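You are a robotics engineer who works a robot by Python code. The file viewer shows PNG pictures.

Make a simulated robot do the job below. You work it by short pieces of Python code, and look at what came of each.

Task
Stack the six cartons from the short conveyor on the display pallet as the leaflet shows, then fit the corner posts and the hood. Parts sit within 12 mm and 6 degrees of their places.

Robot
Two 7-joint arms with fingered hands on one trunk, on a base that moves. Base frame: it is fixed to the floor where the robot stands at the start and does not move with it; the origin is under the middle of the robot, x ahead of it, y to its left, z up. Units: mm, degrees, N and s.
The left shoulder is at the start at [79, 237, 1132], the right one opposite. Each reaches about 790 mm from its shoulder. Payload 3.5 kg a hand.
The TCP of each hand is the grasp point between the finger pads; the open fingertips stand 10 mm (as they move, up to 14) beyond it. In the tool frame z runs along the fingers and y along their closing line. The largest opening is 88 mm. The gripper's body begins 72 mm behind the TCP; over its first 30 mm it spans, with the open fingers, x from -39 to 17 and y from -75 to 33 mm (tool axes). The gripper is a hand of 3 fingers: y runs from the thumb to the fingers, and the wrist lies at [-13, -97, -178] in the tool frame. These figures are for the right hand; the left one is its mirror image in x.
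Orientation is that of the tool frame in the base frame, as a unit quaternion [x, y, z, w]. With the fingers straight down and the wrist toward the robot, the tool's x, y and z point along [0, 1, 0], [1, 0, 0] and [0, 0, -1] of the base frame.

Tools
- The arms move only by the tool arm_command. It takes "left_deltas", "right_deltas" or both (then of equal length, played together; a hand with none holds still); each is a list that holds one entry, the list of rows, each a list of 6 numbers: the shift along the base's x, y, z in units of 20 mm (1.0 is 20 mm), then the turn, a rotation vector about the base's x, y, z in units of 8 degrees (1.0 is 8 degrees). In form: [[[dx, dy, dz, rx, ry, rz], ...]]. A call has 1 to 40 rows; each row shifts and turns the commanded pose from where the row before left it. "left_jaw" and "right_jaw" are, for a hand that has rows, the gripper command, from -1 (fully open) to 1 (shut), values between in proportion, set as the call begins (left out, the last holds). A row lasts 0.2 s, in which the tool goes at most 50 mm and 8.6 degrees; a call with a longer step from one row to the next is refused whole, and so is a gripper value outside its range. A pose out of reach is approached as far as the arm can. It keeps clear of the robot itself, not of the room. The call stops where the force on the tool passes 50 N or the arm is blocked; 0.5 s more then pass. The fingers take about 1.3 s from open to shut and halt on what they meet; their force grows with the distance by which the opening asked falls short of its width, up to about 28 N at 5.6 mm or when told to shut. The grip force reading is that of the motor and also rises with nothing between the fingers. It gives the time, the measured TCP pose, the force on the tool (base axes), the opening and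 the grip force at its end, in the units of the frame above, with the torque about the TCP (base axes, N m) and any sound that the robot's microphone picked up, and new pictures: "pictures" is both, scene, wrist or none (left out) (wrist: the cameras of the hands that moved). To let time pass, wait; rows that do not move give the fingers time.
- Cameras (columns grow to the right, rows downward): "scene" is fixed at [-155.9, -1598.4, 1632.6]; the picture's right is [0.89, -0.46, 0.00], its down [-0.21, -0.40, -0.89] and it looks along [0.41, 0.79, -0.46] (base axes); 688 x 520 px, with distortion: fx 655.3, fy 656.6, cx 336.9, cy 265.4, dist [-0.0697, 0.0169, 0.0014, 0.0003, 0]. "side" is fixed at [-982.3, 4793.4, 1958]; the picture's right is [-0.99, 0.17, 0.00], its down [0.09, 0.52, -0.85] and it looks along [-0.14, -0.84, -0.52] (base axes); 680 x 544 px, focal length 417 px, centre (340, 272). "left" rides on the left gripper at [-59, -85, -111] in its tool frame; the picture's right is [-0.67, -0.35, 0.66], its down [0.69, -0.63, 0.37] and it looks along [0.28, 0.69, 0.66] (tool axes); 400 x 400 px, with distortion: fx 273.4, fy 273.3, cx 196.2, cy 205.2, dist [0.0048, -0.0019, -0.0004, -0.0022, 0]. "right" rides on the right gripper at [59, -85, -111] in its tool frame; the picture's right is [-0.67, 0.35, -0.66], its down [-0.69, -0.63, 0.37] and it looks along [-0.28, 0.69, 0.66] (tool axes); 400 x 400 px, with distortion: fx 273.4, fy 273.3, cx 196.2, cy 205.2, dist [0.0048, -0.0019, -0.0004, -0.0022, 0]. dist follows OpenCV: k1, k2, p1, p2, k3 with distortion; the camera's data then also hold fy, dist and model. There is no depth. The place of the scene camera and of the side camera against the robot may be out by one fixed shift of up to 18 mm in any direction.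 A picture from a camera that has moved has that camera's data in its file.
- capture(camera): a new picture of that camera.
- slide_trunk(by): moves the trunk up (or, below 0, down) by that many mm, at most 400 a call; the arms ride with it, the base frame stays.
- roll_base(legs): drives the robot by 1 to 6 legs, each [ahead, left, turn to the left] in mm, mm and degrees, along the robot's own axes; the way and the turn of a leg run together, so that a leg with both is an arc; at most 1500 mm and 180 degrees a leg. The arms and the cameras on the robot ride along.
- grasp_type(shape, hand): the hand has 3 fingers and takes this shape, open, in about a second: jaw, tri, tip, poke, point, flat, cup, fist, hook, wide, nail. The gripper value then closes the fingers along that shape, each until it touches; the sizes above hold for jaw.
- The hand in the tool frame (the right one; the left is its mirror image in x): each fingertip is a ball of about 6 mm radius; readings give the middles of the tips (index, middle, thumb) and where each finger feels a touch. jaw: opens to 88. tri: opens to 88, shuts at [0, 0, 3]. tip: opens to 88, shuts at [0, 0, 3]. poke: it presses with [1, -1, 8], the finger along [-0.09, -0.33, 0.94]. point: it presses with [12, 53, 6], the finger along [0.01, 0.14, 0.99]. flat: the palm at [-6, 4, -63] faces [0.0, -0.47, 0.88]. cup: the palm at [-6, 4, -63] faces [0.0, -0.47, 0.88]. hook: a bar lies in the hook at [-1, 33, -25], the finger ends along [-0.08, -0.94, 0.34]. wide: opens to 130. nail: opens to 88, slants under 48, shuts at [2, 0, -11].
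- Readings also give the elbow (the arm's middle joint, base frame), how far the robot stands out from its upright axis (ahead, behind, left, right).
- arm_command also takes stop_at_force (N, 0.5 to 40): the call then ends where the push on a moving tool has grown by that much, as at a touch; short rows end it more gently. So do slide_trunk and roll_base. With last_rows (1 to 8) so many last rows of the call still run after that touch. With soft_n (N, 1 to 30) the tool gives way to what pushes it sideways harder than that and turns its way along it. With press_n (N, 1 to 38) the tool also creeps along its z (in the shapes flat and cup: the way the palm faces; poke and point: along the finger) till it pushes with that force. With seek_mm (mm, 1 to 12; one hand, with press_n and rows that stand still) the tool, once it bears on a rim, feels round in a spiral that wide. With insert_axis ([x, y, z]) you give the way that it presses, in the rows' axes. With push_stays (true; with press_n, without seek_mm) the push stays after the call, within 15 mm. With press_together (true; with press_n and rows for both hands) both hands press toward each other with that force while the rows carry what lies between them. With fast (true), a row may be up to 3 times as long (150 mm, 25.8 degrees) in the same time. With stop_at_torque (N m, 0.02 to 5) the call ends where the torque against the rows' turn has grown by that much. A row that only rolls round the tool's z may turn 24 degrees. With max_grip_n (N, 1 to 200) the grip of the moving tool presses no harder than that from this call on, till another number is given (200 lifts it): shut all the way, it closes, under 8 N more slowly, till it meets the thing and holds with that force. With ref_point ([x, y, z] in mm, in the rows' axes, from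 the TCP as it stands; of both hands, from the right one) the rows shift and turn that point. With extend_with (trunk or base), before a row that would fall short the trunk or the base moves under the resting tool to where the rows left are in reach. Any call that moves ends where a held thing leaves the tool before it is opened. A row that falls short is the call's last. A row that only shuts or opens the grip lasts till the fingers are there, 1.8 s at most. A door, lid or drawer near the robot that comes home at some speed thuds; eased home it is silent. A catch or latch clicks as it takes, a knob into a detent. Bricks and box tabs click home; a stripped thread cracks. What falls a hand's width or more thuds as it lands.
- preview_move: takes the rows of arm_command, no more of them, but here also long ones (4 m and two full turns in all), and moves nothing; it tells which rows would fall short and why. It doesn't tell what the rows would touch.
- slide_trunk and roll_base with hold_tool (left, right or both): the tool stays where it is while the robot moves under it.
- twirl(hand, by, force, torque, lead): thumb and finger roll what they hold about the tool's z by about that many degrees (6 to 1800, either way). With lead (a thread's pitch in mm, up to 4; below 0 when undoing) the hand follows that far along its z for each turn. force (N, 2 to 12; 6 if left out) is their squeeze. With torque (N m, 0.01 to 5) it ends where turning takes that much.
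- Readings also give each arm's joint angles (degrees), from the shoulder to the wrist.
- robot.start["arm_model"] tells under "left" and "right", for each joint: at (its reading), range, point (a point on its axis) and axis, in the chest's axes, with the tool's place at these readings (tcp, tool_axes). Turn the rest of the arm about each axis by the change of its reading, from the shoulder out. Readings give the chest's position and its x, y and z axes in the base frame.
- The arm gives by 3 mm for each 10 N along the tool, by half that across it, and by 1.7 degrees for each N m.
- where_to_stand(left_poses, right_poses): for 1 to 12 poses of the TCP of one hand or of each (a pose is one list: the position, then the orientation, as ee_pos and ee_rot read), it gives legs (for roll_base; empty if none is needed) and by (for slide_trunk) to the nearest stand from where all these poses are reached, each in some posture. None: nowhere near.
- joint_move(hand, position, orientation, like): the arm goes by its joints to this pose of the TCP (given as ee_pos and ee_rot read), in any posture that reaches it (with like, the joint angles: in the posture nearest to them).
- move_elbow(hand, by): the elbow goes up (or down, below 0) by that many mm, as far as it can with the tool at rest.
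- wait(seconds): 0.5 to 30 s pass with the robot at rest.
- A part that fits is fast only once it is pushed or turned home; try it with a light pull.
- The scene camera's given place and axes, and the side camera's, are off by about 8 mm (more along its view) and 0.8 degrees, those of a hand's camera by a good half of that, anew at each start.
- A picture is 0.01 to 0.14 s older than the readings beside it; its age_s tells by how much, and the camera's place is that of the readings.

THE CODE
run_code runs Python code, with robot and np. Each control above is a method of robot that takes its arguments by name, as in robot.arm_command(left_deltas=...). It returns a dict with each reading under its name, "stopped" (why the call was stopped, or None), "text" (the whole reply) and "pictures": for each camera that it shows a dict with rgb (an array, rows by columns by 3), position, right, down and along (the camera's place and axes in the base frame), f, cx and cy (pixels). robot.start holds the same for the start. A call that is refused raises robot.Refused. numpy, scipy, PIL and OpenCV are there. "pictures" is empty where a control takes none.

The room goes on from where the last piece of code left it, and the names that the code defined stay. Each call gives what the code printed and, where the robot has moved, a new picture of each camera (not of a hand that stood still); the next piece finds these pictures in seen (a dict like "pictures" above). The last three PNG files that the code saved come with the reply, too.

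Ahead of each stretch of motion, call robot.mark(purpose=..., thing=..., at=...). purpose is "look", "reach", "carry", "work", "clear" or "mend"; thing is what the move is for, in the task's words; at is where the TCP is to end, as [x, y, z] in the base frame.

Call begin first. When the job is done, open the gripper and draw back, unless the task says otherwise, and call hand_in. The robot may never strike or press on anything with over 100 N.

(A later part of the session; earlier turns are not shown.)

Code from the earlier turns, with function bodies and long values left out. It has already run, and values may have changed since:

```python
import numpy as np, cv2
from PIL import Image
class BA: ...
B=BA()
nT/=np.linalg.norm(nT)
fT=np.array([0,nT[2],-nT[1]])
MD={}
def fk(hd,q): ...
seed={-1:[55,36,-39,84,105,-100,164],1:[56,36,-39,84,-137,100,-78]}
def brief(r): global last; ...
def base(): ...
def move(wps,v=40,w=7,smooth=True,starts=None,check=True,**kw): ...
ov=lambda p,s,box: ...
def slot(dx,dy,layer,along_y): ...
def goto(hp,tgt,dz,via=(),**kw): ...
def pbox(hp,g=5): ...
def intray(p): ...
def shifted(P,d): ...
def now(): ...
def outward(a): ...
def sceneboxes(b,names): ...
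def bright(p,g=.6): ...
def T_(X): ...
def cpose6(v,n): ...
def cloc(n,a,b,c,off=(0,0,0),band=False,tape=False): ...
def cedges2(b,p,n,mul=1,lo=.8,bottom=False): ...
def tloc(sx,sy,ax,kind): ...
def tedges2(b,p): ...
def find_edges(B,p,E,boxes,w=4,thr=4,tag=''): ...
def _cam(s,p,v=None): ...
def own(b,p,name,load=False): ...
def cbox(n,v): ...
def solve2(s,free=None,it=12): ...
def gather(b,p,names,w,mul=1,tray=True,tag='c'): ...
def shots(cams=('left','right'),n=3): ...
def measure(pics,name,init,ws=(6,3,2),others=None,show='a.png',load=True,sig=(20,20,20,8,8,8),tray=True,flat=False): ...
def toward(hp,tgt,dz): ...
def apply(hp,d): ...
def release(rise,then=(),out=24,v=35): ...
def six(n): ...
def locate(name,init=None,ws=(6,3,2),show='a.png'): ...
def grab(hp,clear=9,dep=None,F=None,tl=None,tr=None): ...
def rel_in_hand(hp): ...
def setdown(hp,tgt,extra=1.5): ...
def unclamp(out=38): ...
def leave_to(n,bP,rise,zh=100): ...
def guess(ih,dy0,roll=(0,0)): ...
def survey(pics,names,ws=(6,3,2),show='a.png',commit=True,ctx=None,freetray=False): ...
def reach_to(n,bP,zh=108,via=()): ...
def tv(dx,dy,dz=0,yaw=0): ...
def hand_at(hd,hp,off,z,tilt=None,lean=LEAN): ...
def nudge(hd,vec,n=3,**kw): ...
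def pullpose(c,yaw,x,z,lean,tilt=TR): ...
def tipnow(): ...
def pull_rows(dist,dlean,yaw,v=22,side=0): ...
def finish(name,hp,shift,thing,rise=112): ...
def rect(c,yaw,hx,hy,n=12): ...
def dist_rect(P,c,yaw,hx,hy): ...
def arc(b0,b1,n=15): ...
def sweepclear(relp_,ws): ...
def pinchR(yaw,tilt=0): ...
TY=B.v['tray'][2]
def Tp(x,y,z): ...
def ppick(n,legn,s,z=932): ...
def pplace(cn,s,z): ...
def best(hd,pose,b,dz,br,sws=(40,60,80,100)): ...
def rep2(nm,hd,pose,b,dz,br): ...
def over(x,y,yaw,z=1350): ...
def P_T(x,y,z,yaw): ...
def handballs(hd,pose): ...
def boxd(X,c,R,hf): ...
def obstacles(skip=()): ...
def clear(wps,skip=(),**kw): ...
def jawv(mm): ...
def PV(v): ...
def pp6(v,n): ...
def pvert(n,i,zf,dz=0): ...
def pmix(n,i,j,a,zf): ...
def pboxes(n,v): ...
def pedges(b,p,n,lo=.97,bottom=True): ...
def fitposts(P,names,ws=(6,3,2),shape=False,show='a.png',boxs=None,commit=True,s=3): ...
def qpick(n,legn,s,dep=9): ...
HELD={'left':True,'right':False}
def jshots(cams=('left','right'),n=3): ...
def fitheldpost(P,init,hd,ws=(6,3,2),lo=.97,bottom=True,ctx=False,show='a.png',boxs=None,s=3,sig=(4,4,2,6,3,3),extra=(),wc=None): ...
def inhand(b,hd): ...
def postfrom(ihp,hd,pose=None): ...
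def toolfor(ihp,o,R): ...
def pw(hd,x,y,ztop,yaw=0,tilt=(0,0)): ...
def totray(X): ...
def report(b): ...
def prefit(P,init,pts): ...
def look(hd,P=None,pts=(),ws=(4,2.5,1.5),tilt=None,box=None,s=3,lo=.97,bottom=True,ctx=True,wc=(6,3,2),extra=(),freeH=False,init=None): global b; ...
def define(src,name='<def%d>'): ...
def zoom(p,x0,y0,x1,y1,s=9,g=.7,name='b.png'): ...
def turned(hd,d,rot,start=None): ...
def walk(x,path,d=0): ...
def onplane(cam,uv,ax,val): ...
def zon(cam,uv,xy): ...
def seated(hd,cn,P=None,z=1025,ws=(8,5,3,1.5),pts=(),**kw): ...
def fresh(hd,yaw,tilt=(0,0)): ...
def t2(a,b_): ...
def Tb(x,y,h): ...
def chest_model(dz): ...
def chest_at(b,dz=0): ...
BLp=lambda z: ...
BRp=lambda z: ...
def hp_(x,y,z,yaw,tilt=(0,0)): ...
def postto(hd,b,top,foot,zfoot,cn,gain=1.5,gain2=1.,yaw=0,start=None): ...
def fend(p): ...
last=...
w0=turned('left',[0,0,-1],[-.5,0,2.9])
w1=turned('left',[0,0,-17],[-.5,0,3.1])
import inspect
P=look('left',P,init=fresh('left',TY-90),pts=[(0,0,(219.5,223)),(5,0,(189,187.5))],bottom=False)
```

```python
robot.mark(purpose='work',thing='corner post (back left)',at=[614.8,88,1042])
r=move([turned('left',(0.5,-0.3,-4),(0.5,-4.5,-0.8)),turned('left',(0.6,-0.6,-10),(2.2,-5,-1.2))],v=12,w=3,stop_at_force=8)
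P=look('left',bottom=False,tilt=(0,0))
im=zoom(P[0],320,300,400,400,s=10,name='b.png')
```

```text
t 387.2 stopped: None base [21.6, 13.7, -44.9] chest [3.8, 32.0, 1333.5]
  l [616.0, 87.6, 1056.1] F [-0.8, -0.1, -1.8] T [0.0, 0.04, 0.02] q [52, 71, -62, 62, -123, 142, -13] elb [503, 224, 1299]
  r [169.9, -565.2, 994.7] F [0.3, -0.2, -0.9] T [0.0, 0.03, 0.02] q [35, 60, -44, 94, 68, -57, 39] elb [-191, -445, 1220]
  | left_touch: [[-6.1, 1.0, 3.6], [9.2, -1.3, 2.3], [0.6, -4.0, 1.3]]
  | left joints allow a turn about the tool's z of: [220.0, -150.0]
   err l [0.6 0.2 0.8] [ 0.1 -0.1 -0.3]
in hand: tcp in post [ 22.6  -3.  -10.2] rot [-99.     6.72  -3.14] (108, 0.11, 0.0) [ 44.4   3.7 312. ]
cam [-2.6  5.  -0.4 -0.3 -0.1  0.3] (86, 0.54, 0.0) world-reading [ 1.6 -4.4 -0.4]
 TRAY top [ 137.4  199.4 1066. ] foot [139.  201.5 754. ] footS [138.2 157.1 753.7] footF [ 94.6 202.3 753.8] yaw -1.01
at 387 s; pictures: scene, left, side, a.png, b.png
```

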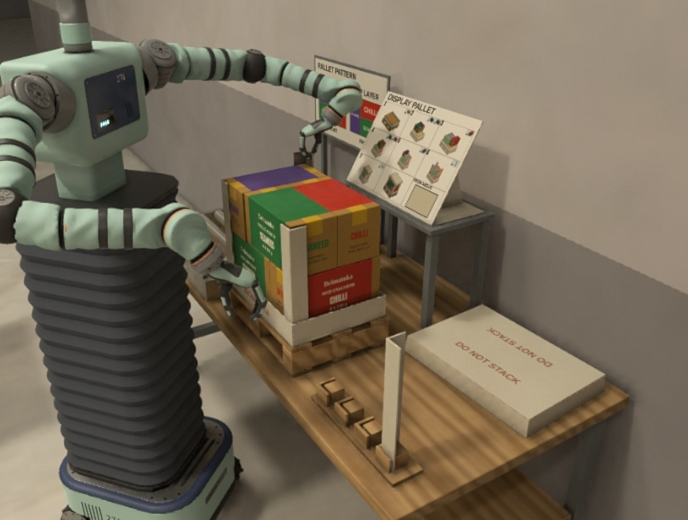

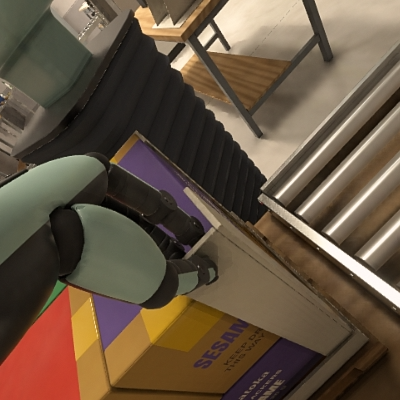

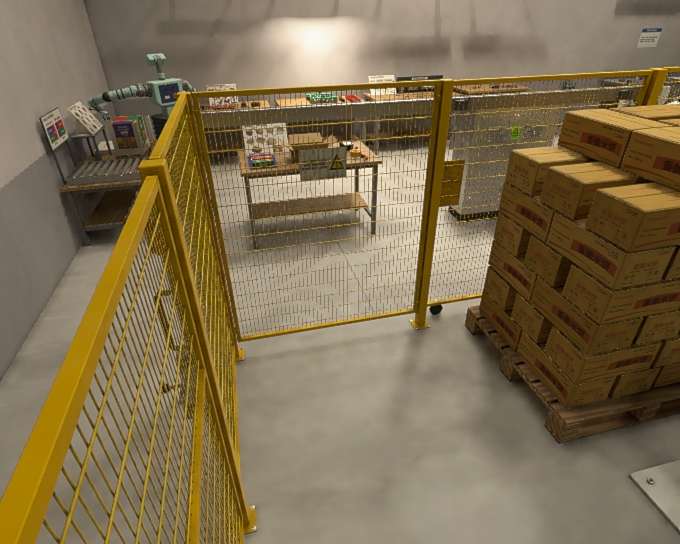

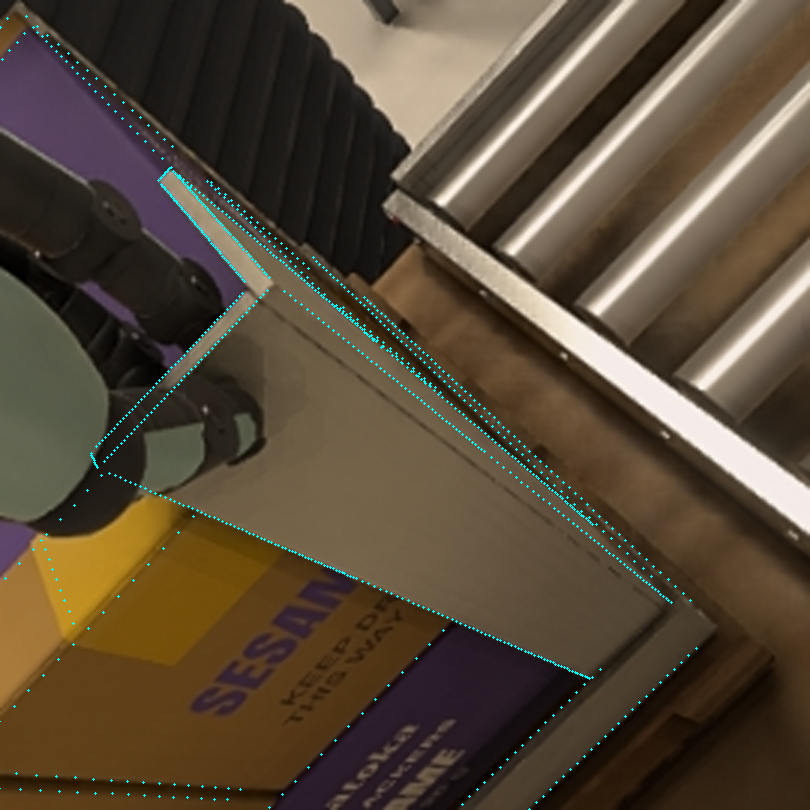

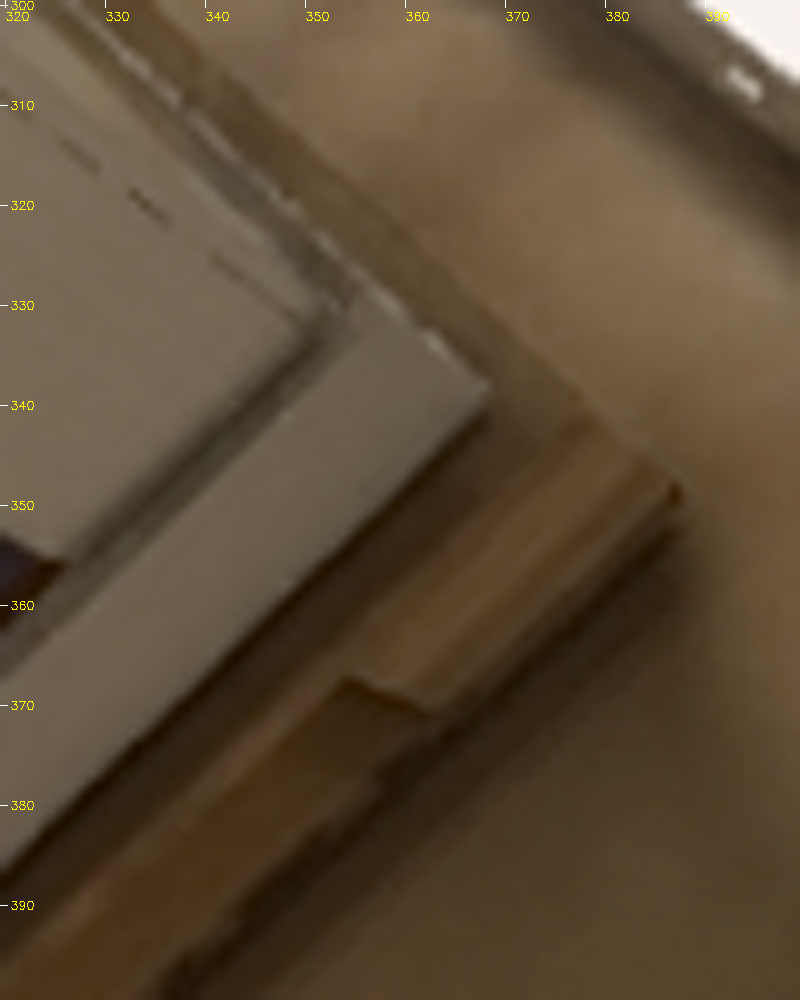

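```python
r=move([turned('left',(0,0.3,-16),(0.5,0,0.2))],v=10,w=3,stop_at_force=8)
P=look('left',bottom=False,tilt=(0,0))
```

```text
t 388.5 stopped: None base [21.6, 13.7, -44.9] chest [3.8, 32.2, 1333.5]
  l [615.1, 87.9, 1039.2] F [-0.2, -0.3, -1.6] T [-0.03, 0.01, 0.02] q [50, 69, -62, 60, -124, 140, -12] elb [501, 217, 1287]
  r [169.8, -565.2, 994.8] F [0.0, -0.4, 1.3] T [0.02, 0.0, -0.01] q [35, 60, -44, 94, 68, -57, 39] elb [-191, -445, 1220]
  | left_touch: [[-4.7, 1.1, 3.3], [7.3, -1.0, 2.5], [1.4, -3.8, 2.0]]
  | left joints allow a turn about the tool's z of: [220.0, -150.0]
   err l [-0.9  0.  -0.9] [ 0.1 -0.3 -0.2]
in hand: tcp in post [24.1 -4.5 -9.8] rot [-100.57    7.41   -2.61] (105, 0.15, 0.0) [ 44.4   3.7 312. ]
cam [ 0.1  4.  -2.1 -0.4  0.3 -0.1] (87, 0.5, 0.01) world-reading [ 2.9 -2.4  0.2]
 TRAY top [ 138.7  203.3 1049.2] foot [138.2 202.3 737.2] footS [138.6 157.9 737.4] footF [ 93.8 201.9 737.3] yaw 0.51
at 389 s; pictures: scene, left, side, a.png
```

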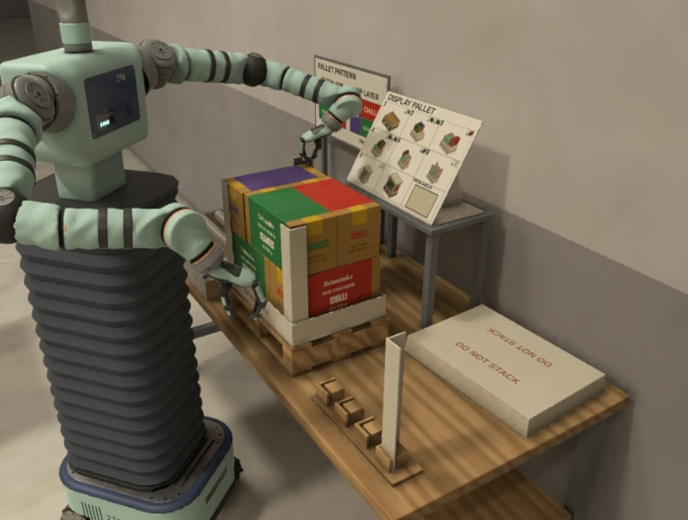

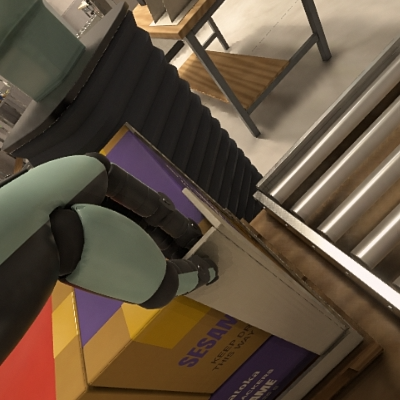

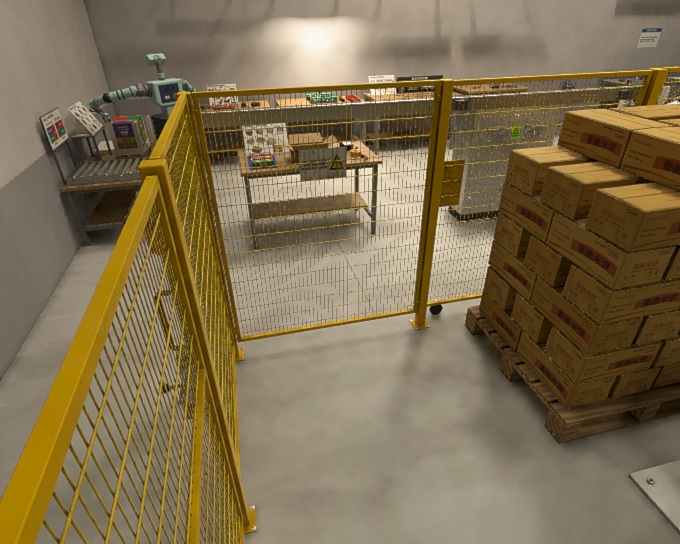

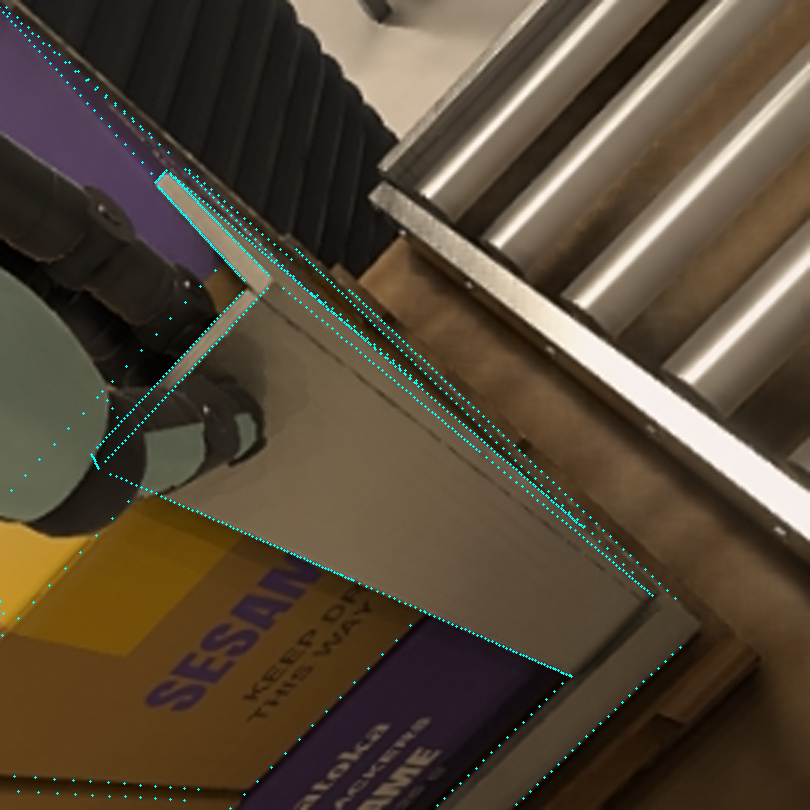

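```python
robot.mark(purpose='clear',thing='corner post (back left)',at=[615,88,1095])
r=robot.arm_command(left_deltas=[[[0]*6]*3],left_jaw=jawv(20)); brief(r)
HELD['left']=False
P=seated('left','BL')
```

```text
t 390.1 stopped: None base [21.6, 13.7, -44.9] chest [3.6, 32.2, 1333.5]
  l [615.0, 87.9, 1039.7] F [0.1, -0.1, 0.2] T [0.01, 0.02, -0.02] q [50, 69, -62, 60, -124, 140, -12] elb [502, 220, 1288]
  r [169.6, -565.1, 994.8] F [0.1, -0.5, -0.5] T [0.0, -0.01, -0.02] q [35, 60, -44, 94, 68, -57, 39] elb [-191, -445, 1220]
  | left joints allow a turn about the tool's z of: [220.0, -150.0]
in hand: tcp in post [25.2 -7.6 12.5] rot [-103.71    7.09   -2.91] (118, 0.48, 0.0) [ 44.4   3.7 312. ]
cam [-5.   5.7 -0.4 -0.4 -0.3  0.3] (88, 0.69, 0.0) world-reading [ 1.2 -5.9  0.6]
 TRAY top [ 138.6  201.5 1028.1] foot [144.1 206.3 716.2] footS [146.8 162.  715.5] footF [ 99.8 203.6 715.3] yaw 3.51
at 390 s; pictures: scene, left, side, a.png
```

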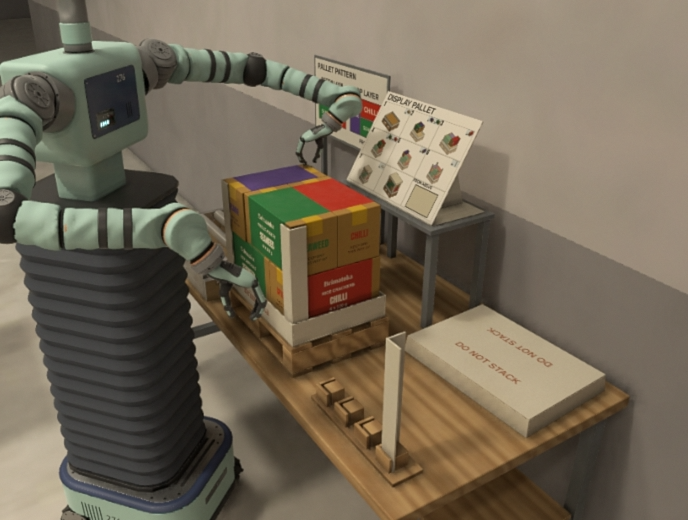

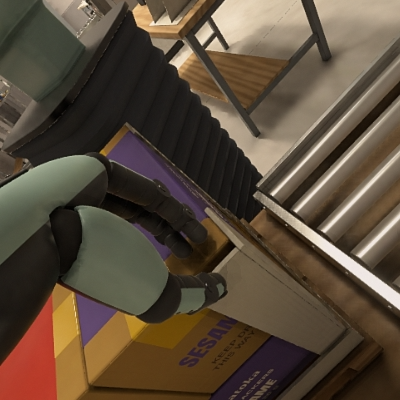

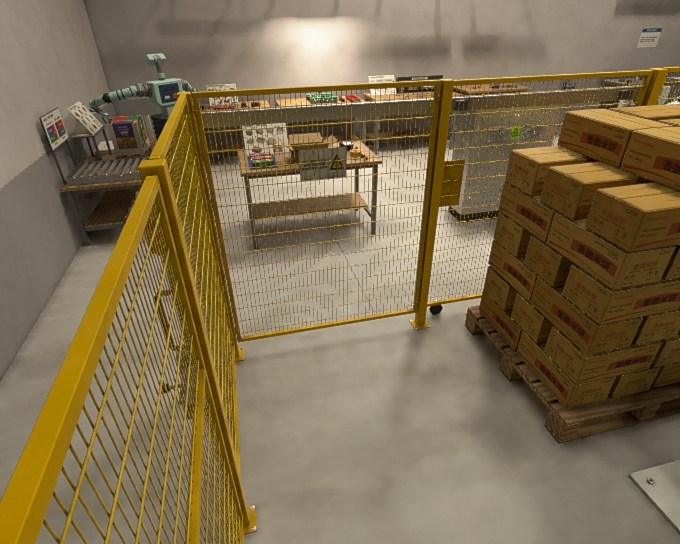

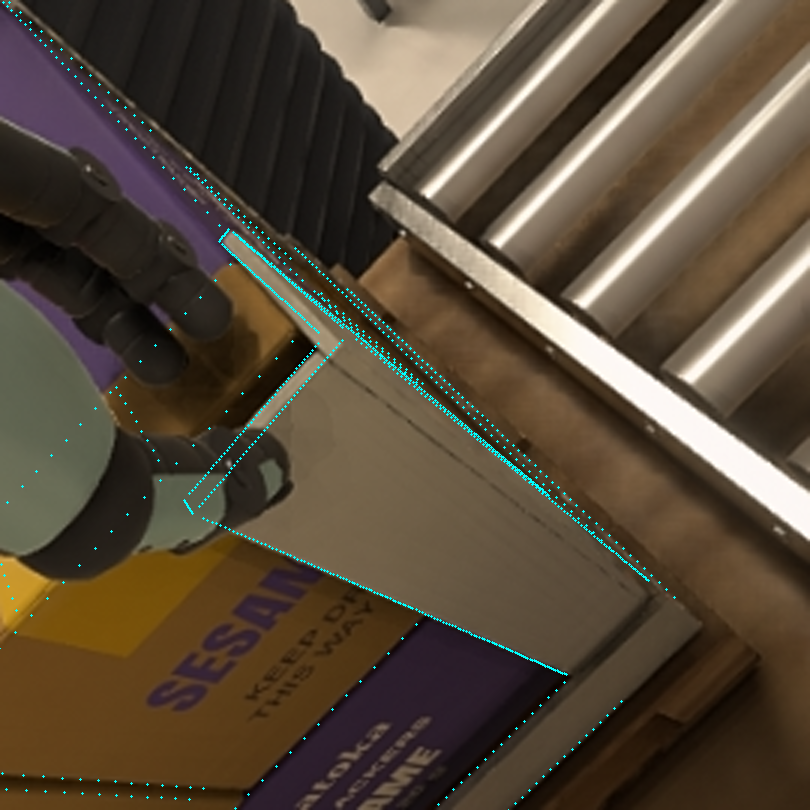

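```python
im=zoom(P[0],190,190,270,300,s=9,name='b.png')
P=seated('left','BL',P,pts=[(0,0,(242.7,246)),(5,0,(206.7,206.7))],ws=(2,1.5,1.2))
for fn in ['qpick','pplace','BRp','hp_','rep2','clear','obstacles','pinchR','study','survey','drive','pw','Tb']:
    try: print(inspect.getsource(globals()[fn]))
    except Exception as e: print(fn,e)
```

```text
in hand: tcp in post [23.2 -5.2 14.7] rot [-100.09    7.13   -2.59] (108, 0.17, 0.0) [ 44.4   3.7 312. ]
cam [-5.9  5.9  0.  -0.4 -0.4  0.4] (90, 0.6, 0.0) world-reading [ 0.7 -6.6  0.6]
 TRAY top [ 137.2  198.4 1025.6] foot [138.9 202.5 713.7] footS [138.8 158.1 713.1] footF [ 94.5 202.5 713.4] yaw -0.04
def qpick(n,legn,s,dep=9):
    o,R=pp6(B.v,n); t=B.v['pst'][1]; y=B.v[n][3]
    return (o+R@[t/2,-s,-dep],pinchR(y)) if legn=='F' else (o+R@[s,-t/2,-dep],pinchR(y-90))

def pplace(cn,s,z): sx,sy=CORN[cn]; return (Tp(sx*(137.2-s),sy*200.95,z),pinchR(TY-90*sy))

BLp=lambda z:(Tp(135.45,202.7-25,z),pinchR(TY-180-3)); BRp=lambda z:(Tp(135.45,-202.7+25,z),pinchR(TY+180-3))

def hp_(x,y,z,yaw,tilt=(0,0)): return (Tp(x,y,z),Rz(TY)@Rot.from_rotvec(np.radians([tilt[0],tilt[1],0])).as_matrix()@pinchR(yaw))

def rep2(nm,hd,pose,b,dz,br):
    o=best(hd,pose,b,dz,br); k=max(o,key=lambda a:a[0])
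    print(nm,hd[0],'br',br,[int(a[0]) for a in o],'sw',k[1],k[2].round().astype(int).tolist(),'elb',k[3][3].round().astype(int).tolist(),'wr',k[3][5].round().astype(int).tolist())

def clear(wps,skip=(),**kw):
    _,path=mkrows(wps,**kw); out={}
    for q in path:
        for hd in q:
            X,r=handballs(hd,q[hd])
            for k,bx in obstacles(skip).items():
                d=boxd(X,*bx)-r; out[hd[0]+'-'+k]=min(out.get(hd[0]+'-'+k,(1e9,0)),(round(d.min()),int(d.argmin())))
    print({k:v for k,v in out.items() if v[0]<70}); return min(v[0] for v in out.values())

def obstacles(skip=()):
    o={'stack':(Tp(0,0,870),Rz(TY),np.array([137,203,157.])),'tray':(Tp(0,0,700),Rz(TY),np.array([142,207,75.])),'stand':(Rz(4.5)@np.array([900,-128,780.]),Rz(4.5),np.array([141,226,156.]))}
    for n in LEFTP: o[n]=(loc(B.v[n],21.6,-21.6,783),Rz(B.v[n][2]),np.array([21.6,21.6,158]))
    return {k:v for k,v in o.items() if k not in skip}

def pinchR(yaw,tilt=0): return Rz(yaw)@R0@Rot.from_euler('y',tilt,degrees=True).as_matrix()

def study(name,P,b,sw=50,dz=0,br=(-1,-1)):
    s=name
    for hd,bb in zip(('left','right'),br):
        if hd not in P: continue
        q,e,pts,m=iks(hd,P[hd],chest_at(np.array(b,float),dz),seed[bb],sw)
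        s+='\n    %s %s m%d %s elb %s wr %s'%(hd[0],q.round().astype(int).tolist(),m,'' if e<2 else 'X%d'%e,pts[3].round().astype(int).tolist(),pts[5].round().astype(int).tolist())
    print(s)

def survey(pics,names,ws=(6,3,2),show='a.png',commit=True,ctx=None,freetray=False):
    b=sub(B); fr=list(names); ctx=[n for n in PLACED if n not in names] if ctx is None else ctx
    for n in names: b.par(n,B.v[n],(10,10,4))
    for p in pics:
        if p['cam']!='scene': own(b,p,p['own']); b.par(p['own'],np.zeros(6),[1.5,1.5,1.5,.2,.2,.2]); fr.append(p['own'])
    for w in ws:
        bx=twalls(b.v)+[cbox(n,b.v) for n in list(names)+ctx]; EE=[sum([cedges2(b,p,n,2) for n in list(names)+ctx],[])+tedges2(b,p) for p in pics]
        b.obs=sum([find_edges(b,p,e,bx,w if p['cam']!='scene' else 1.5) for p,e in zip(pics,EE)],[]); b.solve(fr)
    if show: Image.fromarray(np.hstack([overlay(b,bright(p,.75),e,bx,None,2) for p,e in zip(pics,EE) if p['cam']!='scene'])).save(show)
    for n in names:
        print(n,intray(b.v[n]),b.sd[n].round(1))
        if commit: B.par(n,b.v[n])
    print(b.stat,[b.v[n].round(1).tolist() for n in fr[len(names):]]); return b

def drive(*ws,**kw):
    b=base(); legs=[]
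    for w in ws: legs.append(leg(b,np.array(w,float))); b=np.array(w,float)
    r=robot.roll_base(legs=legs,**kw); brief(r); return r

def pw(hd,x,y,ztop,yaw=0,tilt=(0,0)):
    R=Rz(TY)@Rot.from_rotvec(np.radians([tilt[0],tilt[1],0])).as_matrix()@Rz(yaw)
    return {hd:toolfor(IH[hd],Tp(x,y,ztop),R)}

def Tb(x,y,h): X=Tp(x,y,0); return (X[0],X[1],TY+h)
at 390 s; pictures: b.png, a.png
```

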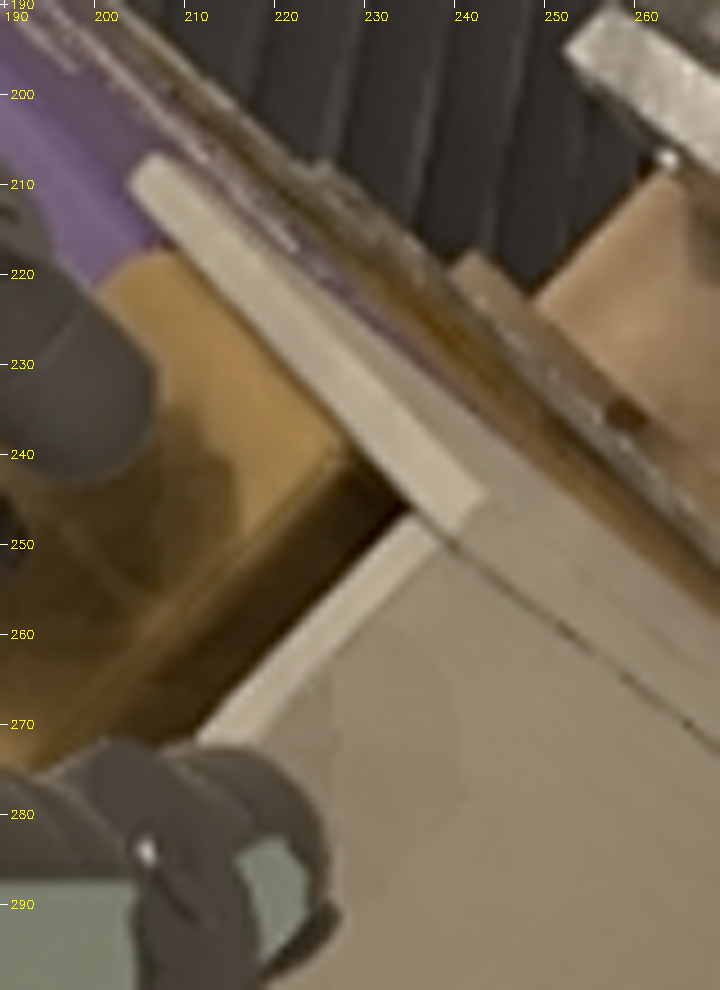

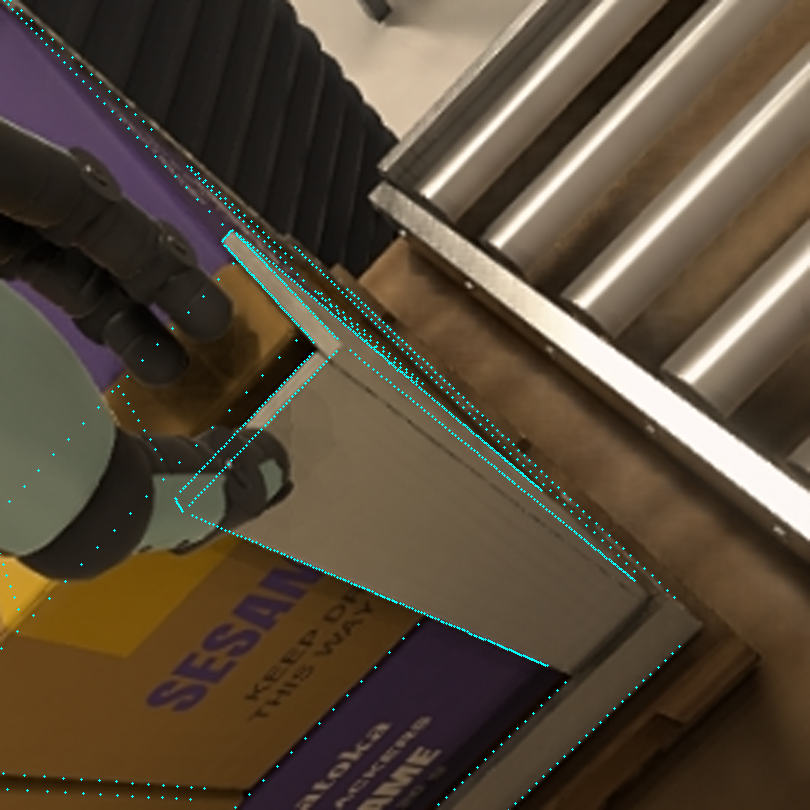

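```python
print(MD['right'][5].round().tolist()); print(MD['left'][5].round().tolist())
print('base in tray',totray(np.r_[base()[:2],0]),base()[2]-TY, 'q3',totray(B.v['q3'][:3]))
dz=104
pk=qpick('q3','S',25,7.5); pkup=(pk[0]+[0,0,160],pk[1])
plS=lambda z:(Tp(137.2-25,-200.95,z),pinchR(TY+90))
print('--- option b')
for tb in [(-465,-350,-40),(-465,-300,-30),(-465,-250,-30),(-465,-350,-20),(-465,-300,-15),(-465,-400,-30),(-480,-400,-45)]:
    bb=Tb(*tb); print(tb,np.round(bb))
    rep2(' pick','right',pk,bb,dz,-1); rep2(' up  ','right',pkup,bb,dz,-1)
for tb in [(-465,-350,0),(-465,-300,0),(-465,-250,0),(-465,-300,-15),(-465,-300,15),(-465,-200,-10),(-465,-250,-30)]:
    bb=Tb(*tb); print(tb,np.round(bb))
    rep2(' plc ','right',plS(1040),bb,dz,-1); rep2(' hi  ','right',plS(1110),bb,dz,-1)
```

```text
[[-66.0, 170.0], [-23.0, 147.0], [-147.0, 147.0], [2.0, 144.0], [-164.0, 164.0], [-164.0, 164.0], [-172.0, 172.0]]
[[-66.0, 170.0], [-23.0, 147.0], [-147.0, 147.0], [2.0, 144.0], [-164.0, 164.0], [-164.0, 164.0], [-172.0, 172.0]]
base in tray [-465.60142521  154.12875006    0.        ] -49.381774878626175 q3 [-132.68880396 -578.61848329  944.02531935]
--- option b
(-465, -350, -40) [  62. -489.  -36.]
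 pick r br -1 [7, 0, -4, -4] sw 40 [47, -9, -59, 63, 53, -137, 164] elb [166, -735, 1135] wr [416, -595, 1114]
 up   r br -1 [-73, -42, 2, 2] sw 80 [80, 6, -73, 82, 122, -161, -155] elb [226, -810, 1282] wr [416, -595, 1274]
(-465, -300, -30) [  58. -439.  -26.]
 pick r br -1 [3, -6, -5, -5] sw 40 [40, 6, -51, 77, 58, -144, 168] elb [167, -739, 1113] wr [416, -595, 1114]
 up   r br -1 [-108, -69, -8, 6] sw 100 [87, 27, -87, 95, 118, -135, -165] elb [248, -818, 1345] wr [416, -595, 1274]
(-465, -250, -30) [  54. -389.  -26.]
 pick r br -1 [14, 3, -1, -3] sw 40 [39, 10, -46, 77, 51, -137, 157] elb [153, -710, 1113] wr [416, -595, 1114]
 up   r br -1 [-85, -37, 5, -2] sw 80 [71, 30, -68, 95, 118, -159, -161] elb [212, -798, 1276] wr [416, -595, 1274]
(-465, -350, -20) [  62. -489.  -16.]
 pick r br -1 [-6, 7, 13, 10] sw 80 [60, 21, -82, 86, 96, -138, -159] elb [272, -829, 1197] wr [416, -595, 1114]
 up   r br -1 [-178, -111, -36, 21] sw 100 [86, 32, -87, 103, 129, -142, -147] elb [306, -850, 1347] wr [416, -595, 1274]
(-465, -300, -15) [  58. -439.  -11.]
 pick r br -1 [-3, 7, 10, 9] sw 80 [54, 33, -77, 94, 93, -138, -161] elb [263, -825, 1194] wr [416, -595, 1114]
 up   r br -1 [-187, -116, -35, 22] sw 100 [82, 45, -86, 110, 126, -141, -150] elb [297, -846, 1348] wr [416, -595, 1274]
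(-465, -400, -30) [  66. -539.  -26.]
 pick r br -1 [0, 5, 6, 3] sw 80 [66, 2, -86, 71, 94, -133, -166] elb [255, -816, 1203] wr [416, -595, 1114]
 up   r br -1 [-134, -89, -17, 20] sw 100 [91, 12, -87, 89, 128, -141, -152] elb [288, -843, 1344] wr [416, -595, 1274]
(-480, -400, -45) [  51. -540.  -41.]
 pick r br -1 [0, 2, 3, 2] sw 80 [70, -19, -88, 45, 81, -117, 169] elb [194, -749, 1214] wr [416, -595, 1114]
 up   r br -1 [-39, -8, 7, -2] sw 80 [84, -8, -73, 69, 114, -153, -165] elb [214, -799, 1288] wr [416, -595, 1274]
(-465, -350, 0) [  62. -489.    4.]
 plc  r br -1 [-380, -164, -443, -333] sw 60 [95, -17, -171, 20, -111, -70, -66] elb [337, -558, 1225] wr [556, -377, 1182]
 hi   r br -1 [-243, -360, -118, -392] sw 80 [89, -19, 121, 18, -45, -90, -48] elb [388, -603, 1299] wr [617, -440, 1239]
(-465, -300, 0) [  58. -439.    4.]
 plc  r br -1 [-226, -66, -405, -335] sw 60 [99, -11, 147, 27, -63, -72, -76] elb [379, -544, 1293] wr [633, -421, 1243]
 hi   r br -1 [-334, -177, -270, -200] sw 60 [81, 3, -80, 10, 149, -83, -38] elb [388, -569, 1289] wr [644, -459, 1219]
(-465, -250, 0) [  54. -389.    4.]
 plc  r br -1 [-345, -131, -89, -245] sw 80 [79, -6, -27, 2, 101, -86, -56] elb [377, -536, 1245] wr [623, -404, 1176]
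 hi   r br -1 [12, 12, 12, 6] sw 80 [87, 4, -65, 15, 139, -84, -48] elb [386, -510, 1318] wr [646, -391, 1288]
(-465, -300, -15) [  58. -439.  -11.]
 plc  r br -1 [-306, -99, -382, -425] sw 60 [81, -17, -58, 11, 124, -76, -54] elb [329, -605, 1262] wr [548, -427, 1209]
 hi   r br -1 [-256, -399, -380, -275] sw 40 [80, -28, -20, 22, 91, -102, -43] elb [280, -488, 1296] wr [499, -309, 1244]
(-465, -300, 15) [  58. -439.   19.]
 plc  r br -1 [38, 44, 41, 24] sw 60 [64, 22, -46, 48, 107, -76, -30] elb [442, -593, 1235] wr [646, -391, 1218]
 hi   r br -1 [41, 48, 40, 24] sw 60 [68, 26, -44, 55, 110, -84, -20] elb [453, -603, 1262] wr [646, -391, 1288]
(-465, -200, -10) [  50. -339.   -6.]
 plc  r br -1 [-180, -355, -225, -80] sw 100 [81, 0, 92, -14, -22, -78, -59] elb [342, -500, 1267] wr [608, -426, 1188]
 hi   r br -1 [-322, -283, -165, -385] sw 80 [98, -9, -159, 21, -118, -88, -65] elb [338, -476, 1279] wr [602, -376, 1226]
(-465, -250, -30) [  54. -389.  -26.]
 plc  r br -1 [-499, -320, -514, -369] sw 60 [99, -47, 174, 9, -92, -92, -70] elb [222, -460, 1248] wr [434, -272, 1199]
 hi   r br -1 [-118, -215, -448, -610] sw 40 [92, -27, -1, 11, 73, -84, -52] elb [258, -528, 1258] wr [523, -423, 1294]
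at 390 s; pictures: none, as the robot has not moved
```

```python
def reachd(hd,pose,bb,dz):
    ch=chest_at(np.array(bb,float),dz); m=1 if hd=='right' else -1
    wr=pose[0]+pose[1]@np.array([-13*m,-97,-178.]); sh=ch[0]+ch[1]@fk(hd,seed[-1])[2][1]
    return np.linalg.norm(wr-sh)
plF=lambda z,t=0:(Tp(135.45,-202.7+25,z),pinchR(TY+180,t))
res=[]
for y in (-450,-400,-350,-300,-250,-200,-150,-100):
  for h in (30,40,50,60,70,80):
    bb=Tb(-470,y,h); d=reachd('right',plF(1040),bb,104)
    if d>530: continue
    o=best('right',plF(1040),bb,104,-1,(30,45,60,80)); o2=best('right',plF(1110),bb,104,-1,(30,45,60,80))
    k=max(o,key=lambda a:a[0])
    print(y,h,int(d),[int(a[0]) for a in o],[int(a[0]) for a in o2],k[2].round().astype(int).tolist())
```

```text
-350 80 519 [-74, -25, 8, 9] [-118, -58, -15, -2] [3, 74, -1, 66, 154, -131, -71]
-300 70 521 [-86, -32, 6, 9] [-122, -71, -6, -2] [17, 72, -15, 66, 155, -133, -72]
-300 80 503 [-99, -45, 1, 9] [-135, -70, -15, -3] [-11, 73, 12, 72, 155, -134, -71]
-250 60 529 [-91, -42, 4, 8] [-129, -79, -19, -4] [31, 69, -28, 63, 155, -135, -74]
-250 70 505 [-106, -47, -1, 8] [-145, -84, -13, -4] [4, 73, -3, 71, 156, -136, -72]
-250 80 491 [-103, -66, -13, 8] [-154, -92, -40, -5] [-23, 70, 22, 77, 156, -137, -71]
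-200 60 514 [-85, -61, -7, 7] [-138, -93, -39, -6] [19, 72, -18, 68, 156, -139, -73]
-200 70 494 [-123, -59, -4, 7] [-165, -98, -38, -7] [-9, 73, 9, 75, 157, -139, -72]
-200 80 483 [-143, -84, -16, 7] [-166, -117, -48, -8] [-32, 67, 31, 80, 157, -141, -72]
-150 50 529 [-105, -65, -2, 6] [-151, -99, -50, -8] [34, 67, -32, 63, 157, -142, -76]
-150 60 504 [-108, -74, -13, 6] [-163, -110, -49, -10] [8, 73, -7, 72, 158, -142, -73]
-150 70 488 [-148, -83, -18, 5] [-183, -104, -62, -10] [-19, 71, 19, 78, 158, -144, -73]
-150 80 481 [-149, -93, -42, 5] [-197, -118, -60, -12] [-39, 63, 38, 81, 158, -146, -73]
-100 50 521 [-128, -67, -26, 5] [-173, -117, -62, -13] [25, 71, -23, 66, 159, -146, -76]
-100 60 499 [-136, -86, -31, 4] [-181, -128, -62, -14] [-3, 73, 4, 74, 160, -147, -74]
-100 70 487 [-99, -102, -40, 4] [-200, -131, -72, -15] [-28, 68, 27, 78, 160, -149, -74]
-100 80 484 [-153, -100, -55, 3] [-219, -147, -82, -11] [-45, 59, 44, 81, 160, -152, -74]
at 390 s; pictures: none, as the robot has not moved
```

```python
pk=qpick('q3','S',26,7.5); pkup=(pk[0]+[0,0,160],pk[1])
for x in (-470,-540):
 for y in (-250,-200,-150,-100,-50,0):
  for h in (-60,-45,-30,-15):
    bb=Tb(x,y,h); d=reachd('right',pk,bb,104)
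    if d>530: continue
    o=best('right',pk,bb,104,-1,(25,40,60,80,100)); o2=best('right',pkup,bb,104,-1,(25,40,60,80,100))
    k=max(o,key=lambda a:a[0]); k2=max(o2,key=lambda a:a[0])
    print(x,y,h,int(d),[int(a[0]) for a in o],[int(a[0]) for a in o2],k[2].round().astype(int).tolist(),k2[2].round().astype(int).tolist())
```

```text
-470 -250 -30 497 [25, 15, 5, 0, -2] [-71, -79, -37, 6, -3] [34, 3, -35, 75, 35, -134, 145] [72, 30, -68, 93, 116, -157, -163]
-470 -250 -15 445 [14, 0, -4, 0, 0] [-123, -152, -60, -11, 11] [23, 13, -27, 92, 45, -148, 157] [79, 52, -84, 109, 118, -137, -160]
-470 -200 -30 501 [28, 26, 15, 8, 5] [-43, -50, -7, -6, -3] [35, 6, -30, 74, 30, -126, 135] [83, 38, -85, 92, 106, -125, 175]
-470 -200 -15 447 [25, 14, 1, -5, -7] [-87, -86, -57, -2, 0] [21, 15, -20, 91, 37, -139, 144] [76, 59, -83, 109, 111, -132, -171]
-470 -150 -30 510 [31, 36, 25, 18, 14] [-4, -12, 1, 4, 7] [40, 15, -36, 70, 40, -120, 136] [82, 43, -85, 89, 100, -119, 165]
-470 -150 -15 455 [34, 27, 14, 6, 1] [-51, -72, -29, -2, -5] [21, 17, -13, 88, 31, -130, 132] [54, 58, -53, 106, 109, -152, -174]
-470 -100 -30 523 [33, 40, 35, 28, 23] [14, 12, 19, 17, 17] [41, 18, -32, 65, 35, -112, 126] [56, 34, -43, 83, 81, -144, 153]
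-470 -100 -15 469 [42, 38, 26, 17, 11] [-12, -32, -3, 3, 6] [22, 19, -7, 84, 27, -121, 122] [69, 69, -77, 102, 98, -120, 165]
-470 -50 -15 487 [44, 49, 37, 28, 22] [8, 6, 16, 17, 18] [24, 31, -14, 78, 36, -114, 123] [66, 72, -74, 96, 93, -113, 154]
-470 0 -15 509 [47, 55, 47, 39, 33] [23, 23, 29, 31, 29] [27, 33, -10, 70, 32, -105, 113] [46, 66, -43, 88, 83, -121, 141]
-540 -250 -15 506 [24, 14, 4, 0, -2] [-73, -78, -34, 6, -2] [35, 9, -24, 72, 35, -134, 147] [67, 40, -64, 90, 117, -157, -163]
-540 -200 -15 508 [34, 24, 13, 7, 4] [-44, -51, -11, -4, -4] [34, 12, -19, 71, 30, -127, 137] [79, 49, -83, 89, 107, -126, 176]
-540 -150 -15 515 [37, 34, 23, 16, 13] [-7, -2, -1, 2, 5] [34, 15, -14, 68, 26, -119, 128] [77, 54, -82, 87, 101, -121, 166]
-540 -100 -15 527 [40, 43, 33, 26, 22] [12, 10, 16, 15, 16] [37, 25, -22, 63, 36, -113, 128] [50, 43, -35, 82, 82, -146, 155]
at 390 s; pictures: none, as the robot has not moved
```

```python
print(last['text'])
for dz in (153,104,0,-102,-200,-300): 
    ch=chest_at(np.zeros(3),dz); print(dz,chest_model(dz),(ch[0]+ch[1]@fk('left',seed[-1])[2][1]).round())
print(fT,nT)
S=robot.capture(camera='scene'); 
p=S['pictures']['scene']; Image.fromarray(p['rgb'].astype(np.uint8)).resize((1376,1040),Image.BICUBIC).save('a.png')
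```

```text
time_s: 390.1
left_ee_pos: [615.0, 87.9, 1039.7]
left_ee_rot: [-0.67, 0.739, 0.062, 0.023]
left_ft_force: [0.1, -0.1, 0.2]
left_mean force: [-0.02, -0.13, -0.25]
left_ft_torque: [0.01, 0.02, -0.02]
left_opening: 22.0
left_grip_force: 0.1
left_shape: jaw
left_fingertips: [[-4.2, 15.5, 2.3], [9.1, 16.2, 3.6], [-0.2, -16.9, 2.0]]
left_joint angles: [50.4, 69.4, -61.6, 60.2, -123.5, 140.4, -12.1]
left_elbow: [502.4, 220.5, 1288.0]
right_ee_pos: [169.6, -565.1, 994.8]
right_ee_rot: [0.863, 0.506, -0.001, 0.0]
right_ft_force: [0.1, -0.5, -0.5]
right_mean force: [-0.1, -0.04, -0.05]
right_ft_torque: [0.0, -0.01, -0.02]
right_opening: 26.9
right_grip_force: 0.0
right_shape: jaw
right_fingertips: [[5.3, 19.6, 3.4], [-10.9, 20.0, 2.5], [0.0, -20.7, 3.2]]
right_joint angles: [34.8, 60.3, -44.4, 94.0, 68.2, -56.7, 38.8]
right_elbow: [-190.8, -445.3, 1219.8]
left joints allow a turn about the tool's z of: [220.0, -150.0]
trunk travel left (down, up): [-406.0, 48.0]
robot x, y, heading: [21.6, 13.7, -44.9]
stands out: [569.0, 259.0, 597.0, 548.0]
chest position: [3.6, 32.2, 1333.5]
chest axes: [[0.7054, -0.7088, -0.0092], [0.7088, 0.7054, -0.0004], [0.0068, -0.0063, 1.0]]
153 (np.float64(-23.5), np.float64(0.55)) [  31.  239. 1392.]
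104 (np.float64(-23.5), np.float64(0.55)) [  31.  239. 1343.]
0 (np.float64(-14.1), np.float64(3.5)) [  41.  239. 1236.]
-102 (np.float64(22.2), np.float64(9.5)) [  78.  239. 1129.]
-200 (np.float64(22.2), np.float64(9.5)) [  78.  239. 1031.]
-300 (np.float64(22.2), np.float64(9.5)) [ 78. 239. 931.]
[0.         0.88207532 0.47110841] [ 0.         -0.47110841  0.88207532]
at 390 s; pictures: a.png
```

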